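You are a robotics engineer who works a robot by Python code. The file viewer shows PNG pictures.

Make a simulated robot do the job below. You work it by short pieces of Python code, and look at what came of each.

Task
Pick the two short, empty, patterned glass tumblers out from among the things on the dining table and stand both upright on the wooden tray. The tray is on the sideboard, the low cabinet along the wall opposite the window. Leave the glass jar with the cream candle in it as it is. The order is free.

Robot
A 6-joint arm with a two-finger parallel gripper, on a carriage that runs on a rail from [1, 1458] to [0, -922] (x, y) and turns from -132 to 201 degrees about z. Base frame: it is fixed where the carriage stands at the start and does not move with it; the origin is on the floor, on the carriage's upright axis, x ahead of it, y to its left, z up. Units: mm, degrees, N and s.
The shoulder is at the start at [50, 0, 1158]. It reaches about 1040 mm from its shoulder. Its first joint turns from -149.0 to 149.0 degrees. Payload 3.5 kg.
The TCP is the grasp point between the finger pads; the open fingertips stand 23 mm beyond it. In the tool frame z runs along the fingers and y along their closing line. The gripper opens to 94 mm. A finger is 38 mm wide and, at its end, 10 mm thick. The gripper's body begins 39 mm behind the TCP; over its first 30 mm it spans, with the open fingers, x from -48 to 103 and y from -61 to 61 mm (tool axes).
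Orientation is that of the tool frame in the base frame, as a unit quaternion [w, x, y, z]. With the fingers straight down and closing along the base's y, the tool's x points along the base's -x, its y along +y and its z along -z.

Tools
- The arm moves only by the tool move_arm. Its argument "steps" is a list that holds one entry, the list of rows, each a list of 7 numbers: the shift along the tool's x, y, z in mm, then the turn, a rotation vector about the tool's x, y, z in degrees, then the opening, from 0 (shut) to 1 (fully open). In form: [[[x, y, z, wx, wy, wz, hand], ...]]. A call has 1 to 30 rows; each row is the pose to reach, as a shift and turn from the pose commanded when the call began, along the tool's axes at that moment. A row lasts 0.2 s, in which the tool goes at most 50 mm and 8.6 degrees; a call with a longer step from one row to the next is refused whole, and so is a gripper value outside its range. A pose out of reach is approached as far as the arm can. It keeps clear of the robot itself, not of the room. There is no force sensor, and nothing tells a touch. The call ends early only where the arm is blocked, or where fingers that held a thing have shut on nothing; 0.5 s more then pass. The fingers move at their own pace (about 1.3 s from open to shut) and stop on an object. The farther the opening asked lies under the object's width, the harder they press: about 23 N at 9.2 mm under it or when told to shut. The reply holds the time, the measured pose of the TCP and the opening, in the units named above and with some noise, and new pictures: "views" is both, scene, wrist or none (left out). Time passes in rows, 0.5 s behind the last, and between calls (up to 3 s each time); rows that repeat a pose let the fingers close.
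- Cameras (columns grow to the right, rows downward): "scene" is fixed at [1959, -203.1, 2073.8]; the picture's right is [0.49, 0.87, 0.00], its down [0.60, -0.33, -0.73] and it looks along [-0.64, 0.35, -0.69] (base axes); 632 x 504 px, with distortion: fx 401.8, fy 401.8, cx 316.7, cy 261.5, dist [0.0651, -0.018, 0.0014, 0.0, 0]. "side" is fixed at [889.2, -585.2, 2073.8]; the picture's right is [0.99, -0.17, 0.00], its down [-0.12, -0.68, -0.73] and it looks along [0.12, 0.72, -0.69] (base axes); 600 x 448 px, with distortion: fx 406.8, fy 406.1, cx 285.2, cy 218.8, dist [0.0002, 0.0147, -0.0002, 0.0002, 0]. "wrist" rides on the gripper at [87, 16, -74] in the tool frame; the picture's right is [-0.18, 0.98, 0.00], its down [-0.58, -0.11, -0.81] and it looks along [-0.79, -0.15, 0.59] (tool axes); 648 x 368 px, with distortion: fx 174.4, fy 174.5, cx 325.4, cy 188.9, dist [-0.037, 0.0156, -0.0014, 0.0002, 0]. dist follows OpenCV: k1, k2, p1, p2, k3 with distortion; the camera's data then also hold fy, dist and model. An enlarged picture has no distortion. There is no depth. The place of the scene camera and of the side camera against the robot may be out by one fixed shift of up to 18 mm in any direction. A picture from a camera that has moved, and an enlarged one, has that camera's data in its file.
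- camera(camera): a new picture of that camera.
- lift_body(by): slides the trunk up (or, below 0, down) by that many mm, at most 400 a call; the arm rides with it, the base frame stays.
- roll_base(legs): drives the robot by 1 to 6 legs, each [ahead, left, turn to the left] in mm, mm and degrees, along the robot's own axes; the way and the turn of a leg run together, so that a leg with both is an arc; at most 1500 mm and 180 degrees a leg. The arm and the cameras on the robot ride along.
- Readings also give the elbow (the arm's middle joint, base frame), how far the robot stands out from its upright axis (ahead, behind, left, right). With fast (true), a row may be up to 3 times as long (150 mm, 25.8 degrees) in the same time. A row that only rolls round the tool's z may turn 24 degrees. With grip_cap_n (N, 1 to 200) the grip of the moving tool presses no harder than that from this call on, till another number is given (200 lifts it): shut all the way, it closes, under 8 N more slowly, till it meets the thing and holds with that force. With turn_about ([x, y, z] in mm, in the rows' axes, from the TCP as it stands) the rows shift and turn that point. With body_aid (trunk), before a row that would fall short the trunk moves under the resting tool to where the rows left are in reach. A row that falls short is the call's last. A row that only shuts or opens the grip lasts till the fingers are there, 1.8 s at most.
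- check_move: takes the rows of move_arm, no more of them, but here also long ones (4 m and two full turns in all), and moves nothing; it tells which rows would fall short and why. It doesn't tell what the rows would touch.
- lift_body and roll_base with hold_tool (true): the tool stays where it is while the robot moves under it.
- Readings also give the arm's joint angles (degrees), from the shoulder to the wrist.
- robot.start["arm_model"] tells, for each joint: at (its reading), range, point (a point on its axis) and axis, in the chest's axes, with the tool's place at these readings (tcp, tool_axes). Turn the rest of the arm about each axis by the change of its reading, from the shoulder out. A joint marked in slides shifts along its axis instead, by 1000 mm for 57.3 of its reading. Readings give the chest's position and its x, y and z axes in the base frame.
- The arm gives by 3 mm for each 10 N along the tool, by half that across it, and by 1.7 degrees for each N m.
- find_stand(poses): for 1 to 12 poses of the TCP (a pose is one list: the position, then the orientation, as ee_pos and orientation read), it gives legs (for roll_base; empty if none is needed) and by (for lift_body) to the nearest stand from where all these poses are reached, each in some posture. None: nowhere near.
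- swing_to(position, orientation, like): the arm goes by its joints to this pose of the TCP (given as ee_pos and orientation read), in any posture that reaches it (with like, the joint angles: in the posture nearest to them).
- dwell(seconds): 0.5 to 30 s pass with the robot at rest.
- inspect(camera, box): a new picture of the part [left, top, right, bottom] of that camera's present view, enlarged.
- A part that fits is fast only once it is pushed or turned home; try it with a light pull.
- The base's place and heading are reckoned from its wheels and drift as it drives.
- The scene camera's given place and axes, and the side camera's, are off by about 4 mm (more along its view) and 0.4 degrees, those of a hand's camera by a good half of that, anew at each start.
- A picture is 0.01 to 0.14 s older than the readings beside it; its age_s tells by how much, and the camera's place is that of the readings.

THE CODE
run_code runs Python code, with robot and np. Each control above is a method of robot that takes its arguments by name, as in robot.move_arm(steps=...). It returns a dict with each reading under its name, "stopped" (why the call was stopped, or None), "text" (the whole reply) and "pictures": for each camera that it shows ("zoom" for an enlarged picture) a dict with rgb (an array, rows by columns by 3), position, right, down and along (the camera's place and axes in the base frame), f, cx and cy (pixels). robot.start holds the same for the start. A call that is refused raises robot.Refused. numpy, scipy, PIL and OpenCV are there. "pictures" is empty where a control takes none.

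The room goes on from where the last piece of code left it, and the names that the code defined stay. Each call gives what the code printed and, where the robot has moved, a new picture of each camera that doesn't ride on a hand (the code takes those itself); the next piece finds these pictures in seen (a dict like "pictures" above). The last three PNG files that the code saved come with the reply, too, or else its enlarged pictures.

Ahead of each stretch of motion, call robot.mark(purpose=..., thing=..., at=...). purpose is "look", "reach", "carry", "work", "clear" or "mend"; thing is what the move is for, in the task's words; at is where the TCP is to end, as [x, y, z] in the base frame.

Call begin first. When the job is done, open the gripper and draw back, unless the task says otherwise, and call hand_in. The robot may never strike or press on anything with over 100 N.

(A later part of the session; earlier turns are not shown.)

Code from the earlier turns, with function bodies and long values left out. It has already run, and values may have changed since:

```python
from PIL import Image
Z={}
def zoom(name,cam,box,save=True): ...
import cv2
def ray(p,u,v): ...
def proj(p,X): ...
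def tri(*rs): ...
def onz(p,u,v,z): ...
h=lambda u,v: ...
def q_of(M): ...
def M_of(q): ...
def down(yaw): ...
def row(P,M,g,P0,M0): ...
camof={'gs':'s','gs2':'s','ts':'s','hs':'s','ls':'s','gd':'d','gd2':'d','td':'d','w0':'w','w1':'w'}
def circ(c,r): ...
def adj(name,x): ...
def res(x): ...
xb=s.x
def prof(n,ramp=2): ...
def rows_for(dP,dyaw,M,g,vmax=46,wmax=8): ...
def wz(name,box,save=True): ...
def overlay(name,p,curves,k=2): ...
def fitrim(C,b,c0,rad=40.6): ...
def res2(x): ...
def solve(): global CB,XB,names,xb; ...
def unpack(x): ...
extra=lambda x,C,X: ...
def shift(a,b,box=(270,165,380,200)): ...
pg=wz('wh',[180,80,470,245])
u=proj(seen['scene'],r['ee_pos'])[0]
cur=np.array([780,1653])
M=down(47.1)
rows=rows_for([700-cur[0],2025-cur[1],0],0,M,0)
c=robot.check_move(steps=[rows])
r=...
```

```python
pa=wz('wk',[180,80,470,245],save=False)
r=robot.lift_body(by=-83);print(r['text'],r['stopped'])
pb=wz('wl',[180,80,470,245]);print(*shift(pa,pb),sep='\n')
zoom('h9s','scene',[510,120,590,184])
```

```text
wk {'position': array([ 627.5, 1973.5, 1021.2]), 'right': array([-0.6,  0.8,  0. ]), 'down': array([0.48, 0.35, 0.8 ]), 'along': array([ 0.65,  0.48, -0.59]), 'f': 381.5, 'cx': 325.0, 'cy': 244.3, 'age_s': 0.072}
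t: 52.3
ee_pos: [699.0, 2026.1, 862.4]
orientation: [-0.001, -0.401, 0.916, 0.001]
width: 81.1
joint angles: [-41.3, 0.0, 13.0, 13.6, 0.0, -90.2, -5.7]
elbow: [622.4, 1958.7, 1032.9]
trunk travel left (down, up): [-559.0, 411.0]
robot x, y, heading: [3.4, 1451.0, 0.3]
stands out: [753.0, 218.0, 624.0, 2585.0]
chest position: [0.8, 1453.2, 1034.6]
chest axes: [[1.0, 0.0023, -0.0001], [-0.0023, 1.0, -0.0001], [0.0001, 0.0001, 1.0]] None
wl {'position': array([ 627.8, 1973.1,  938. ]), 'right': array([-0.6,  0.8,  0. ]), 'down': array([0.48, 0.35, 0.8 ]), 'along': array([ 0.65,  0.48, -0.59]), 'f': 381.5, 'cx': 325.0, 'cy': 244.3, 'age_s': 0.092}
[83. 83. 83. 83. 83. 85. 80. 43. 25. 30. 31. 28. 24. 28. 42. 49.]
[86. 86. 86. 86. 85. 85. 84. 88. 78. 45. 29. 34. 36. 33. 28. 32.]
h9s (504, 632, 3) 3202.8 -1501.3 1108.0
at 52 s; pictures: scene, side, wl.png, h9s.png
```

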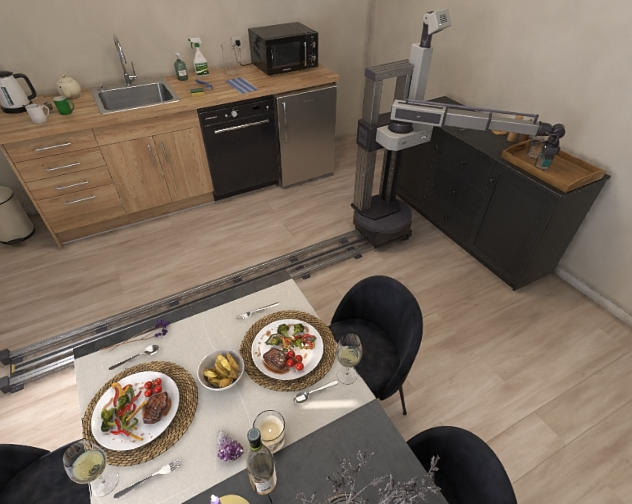

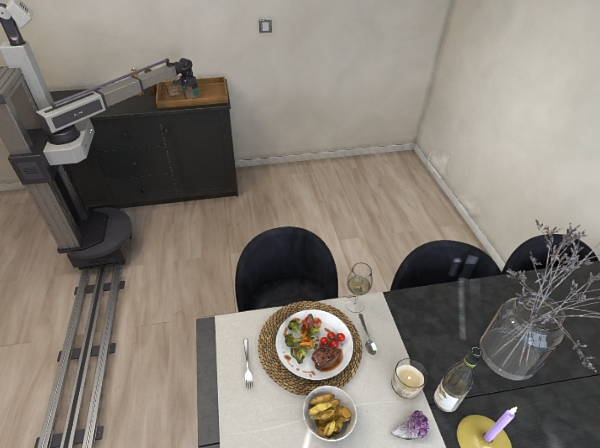

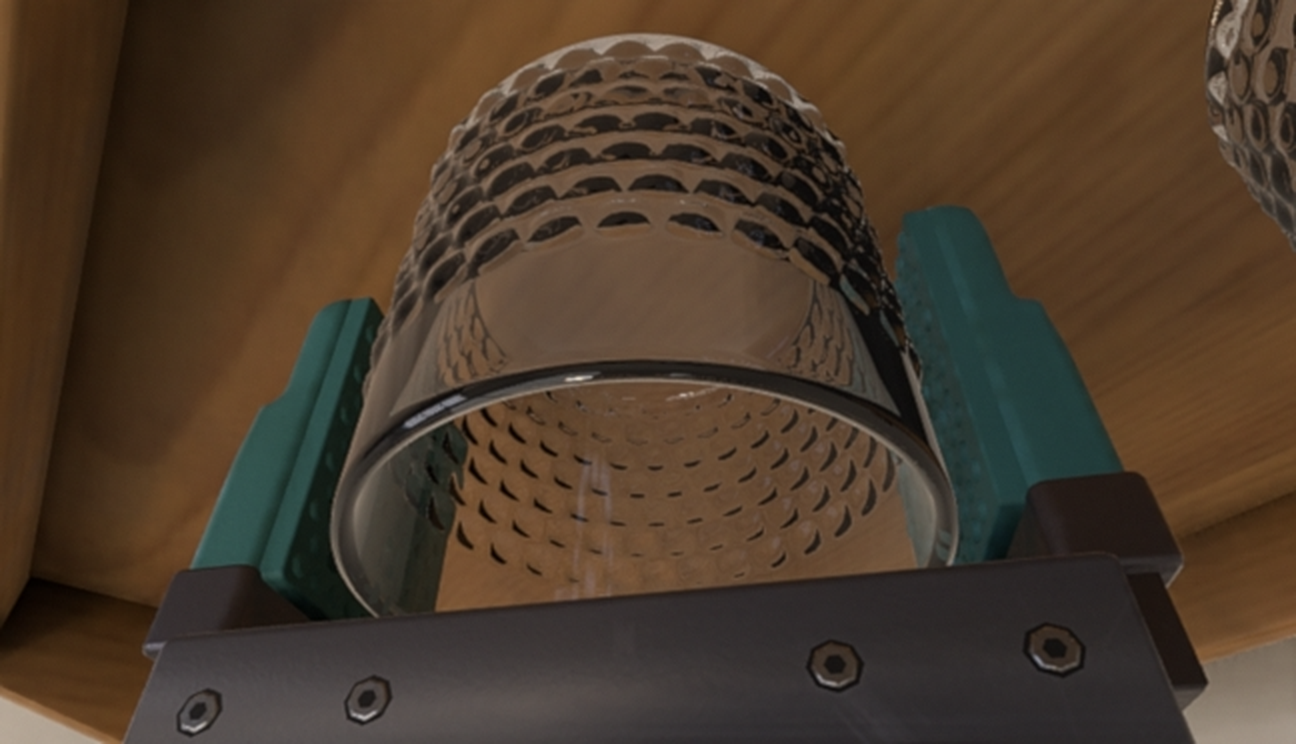

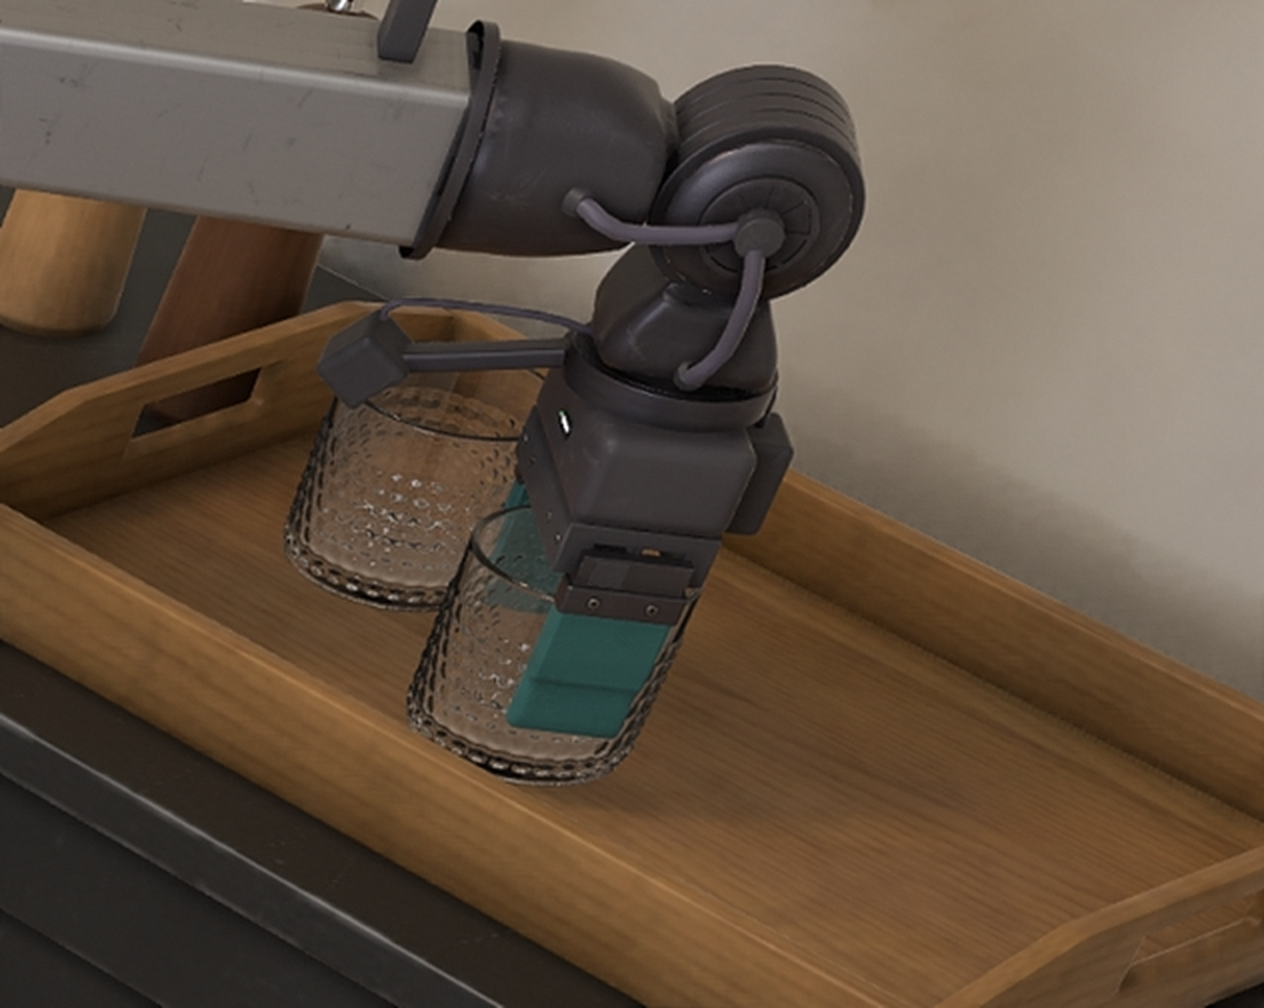

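```python
robot.mark(purpose='clear',thing='second patterned glass tumbler',at=[699,2026,1042])
r=robot.move_arm(steps=[[[0,0,0,0,0,0,1]]]);print(r['ee_pos'],r['width'],r['stopped'])
if r['width']>92:
    r=robot.lift_body(by=180);print(r['text'])
zoom('fs','scene',[485,105,620,210]);zoom('fd','side',[120,50,245,135])
ims=[]
for k in('scene','side'):
    a=robot.start['pictures'][k]['rgb'].astype(float);b=robot.camera(camera=k)['pictures'][k]['rgb'].astype(float)
    b*=np.median(a/(b+1));ims.append(cv2.resize(np.clip(np.abs(a-b)*3,0,255).astype(np.uint8),(632,504)))
Image.fromarray(np.hstack(ims)).save('diff.png')
```

```text
[698.3, 2026.4, 862.8] 93.8 None
t: 55.5
ee_pos: [698.9, 2025.8, 1042.5]
orientation: [-0.001, -0.401, 0.916, 0.001]
width: 93.8
joint angles: [-41.3, 0.0, 13.0, 13.6, 0.0, -90.2, -5.7]
elbow: [626.2, 1960.1, 1216.2]
trunk travel left (down, up): [-739.0, 231.0]
robot x, y, heading: [3.4, 1451.0, 0.3]
stands out: [757.0, 219.0, 627.0, 2585.0]
chest position: [0.5, 1453.6, 1213.7]
chest axes: [[1.0, 0.0022, 0.0001], [-0.0022, 1.0, 0.0001], [-0.0001, -0.0001, 1.0]]
fs (504, 632, 3) 1955.4 -802.9 749.0
fd (447, 600, 3) 1954.5 793.1 830.8
at 56 s; pictures: scene, side, fs.png, fd.png, diff.png
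```

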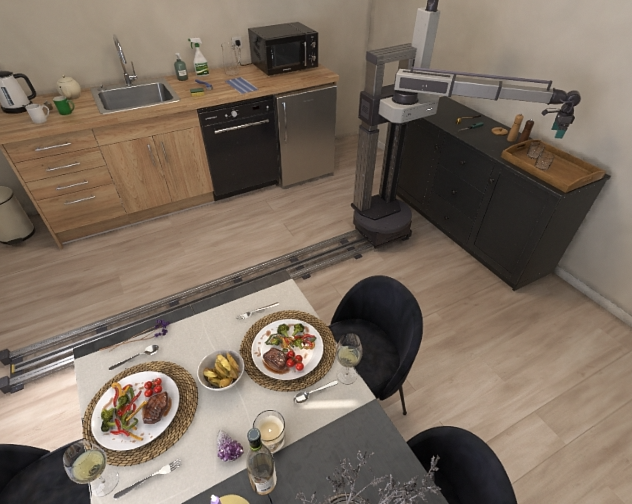

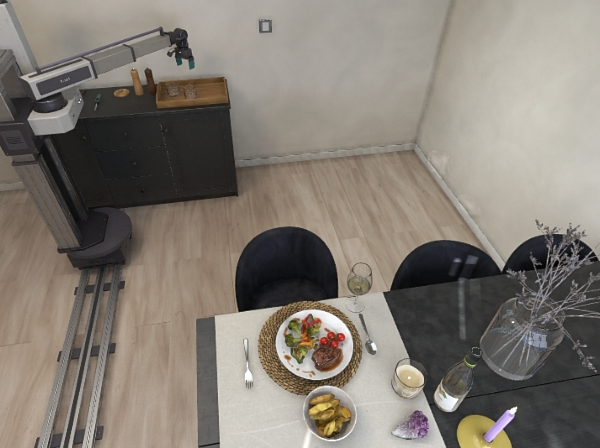

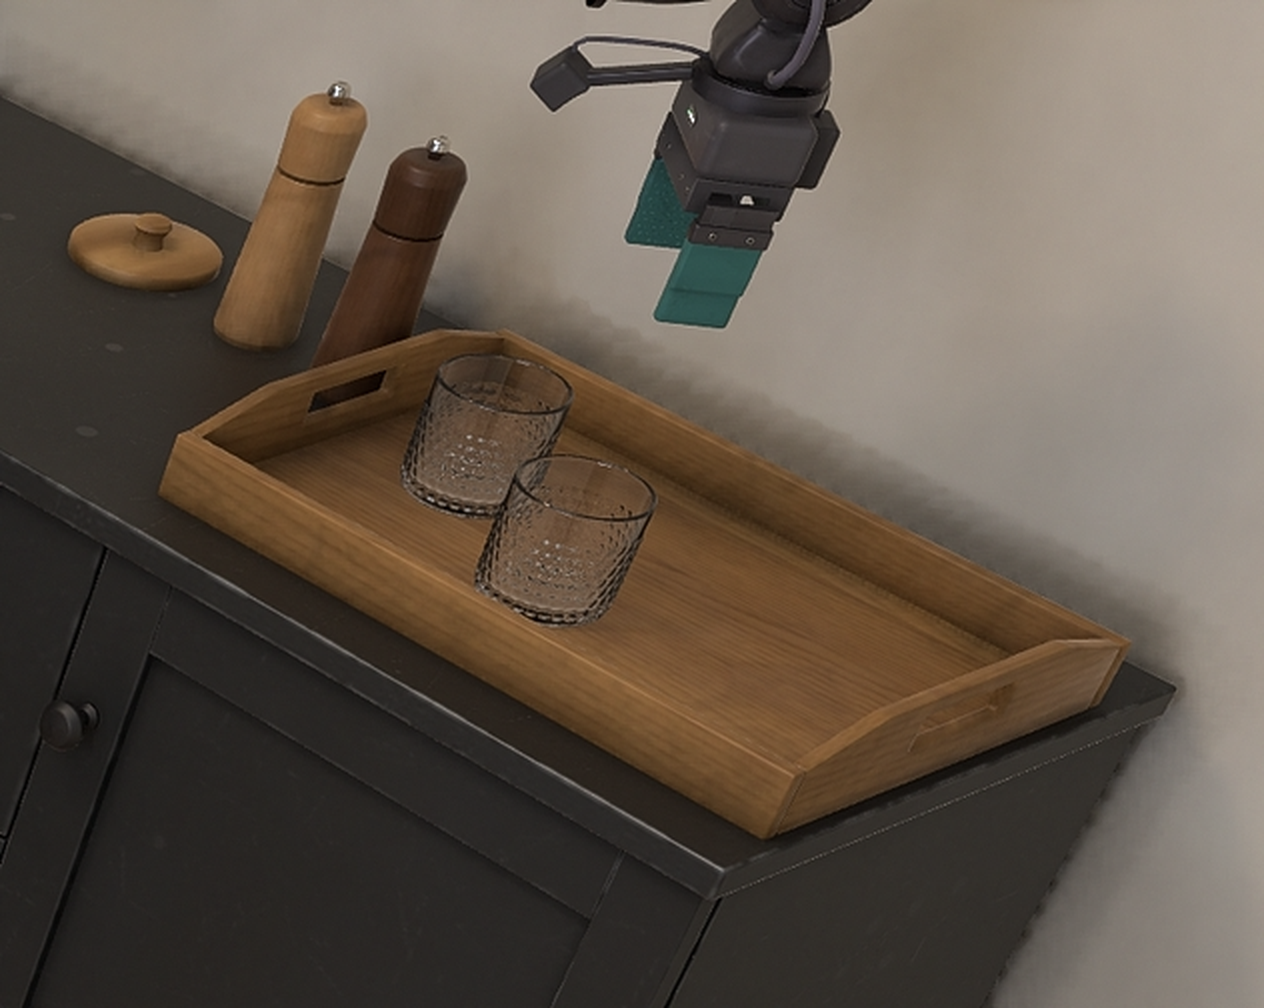

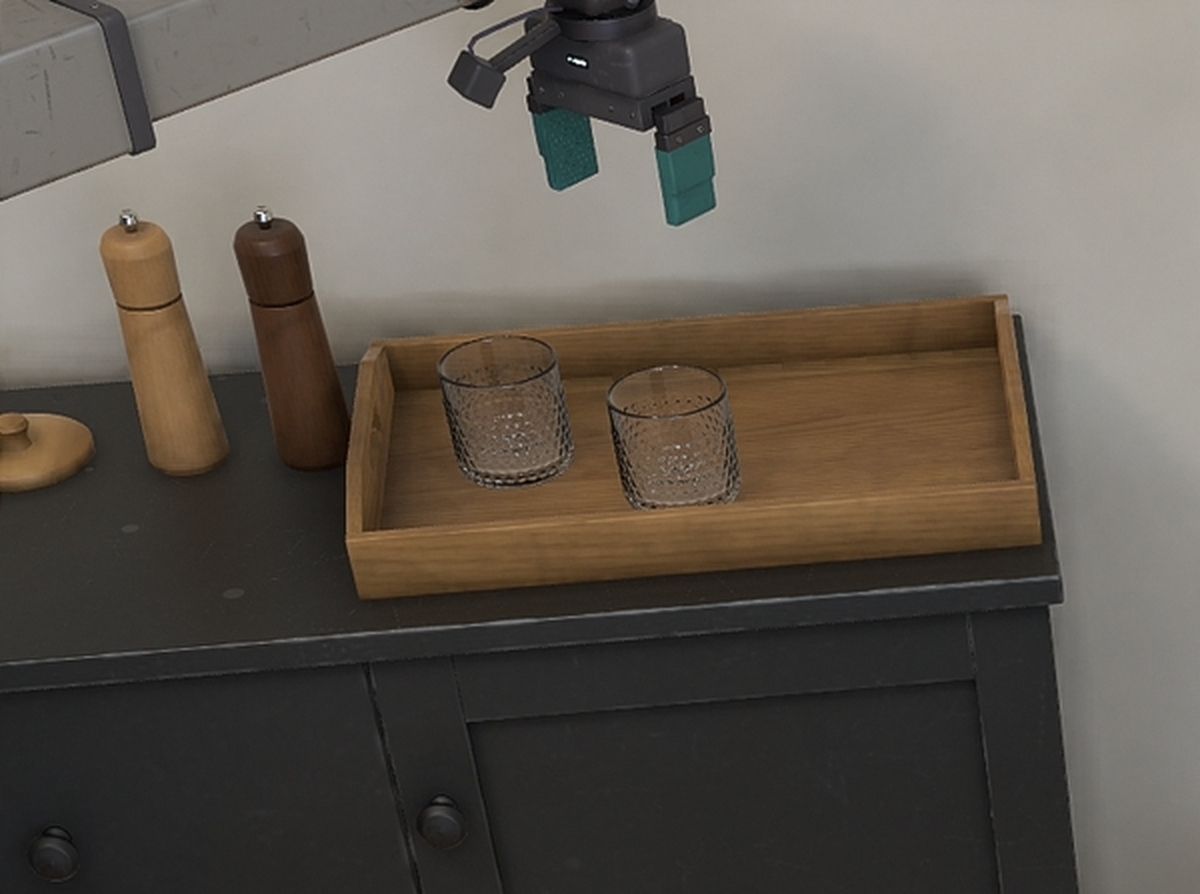

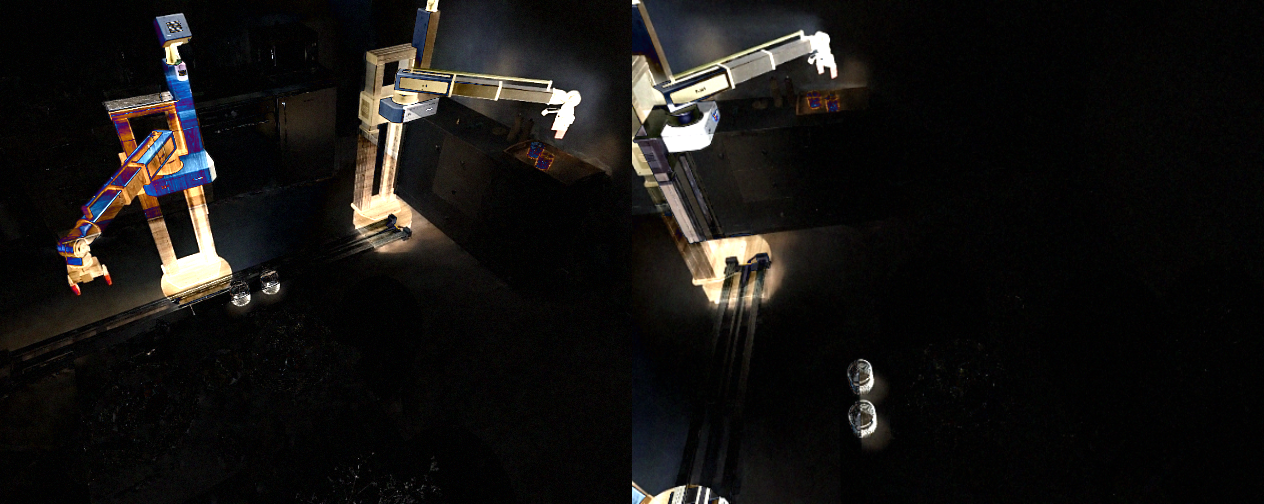

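Request:
hand_in()

```text
Handed in.
```

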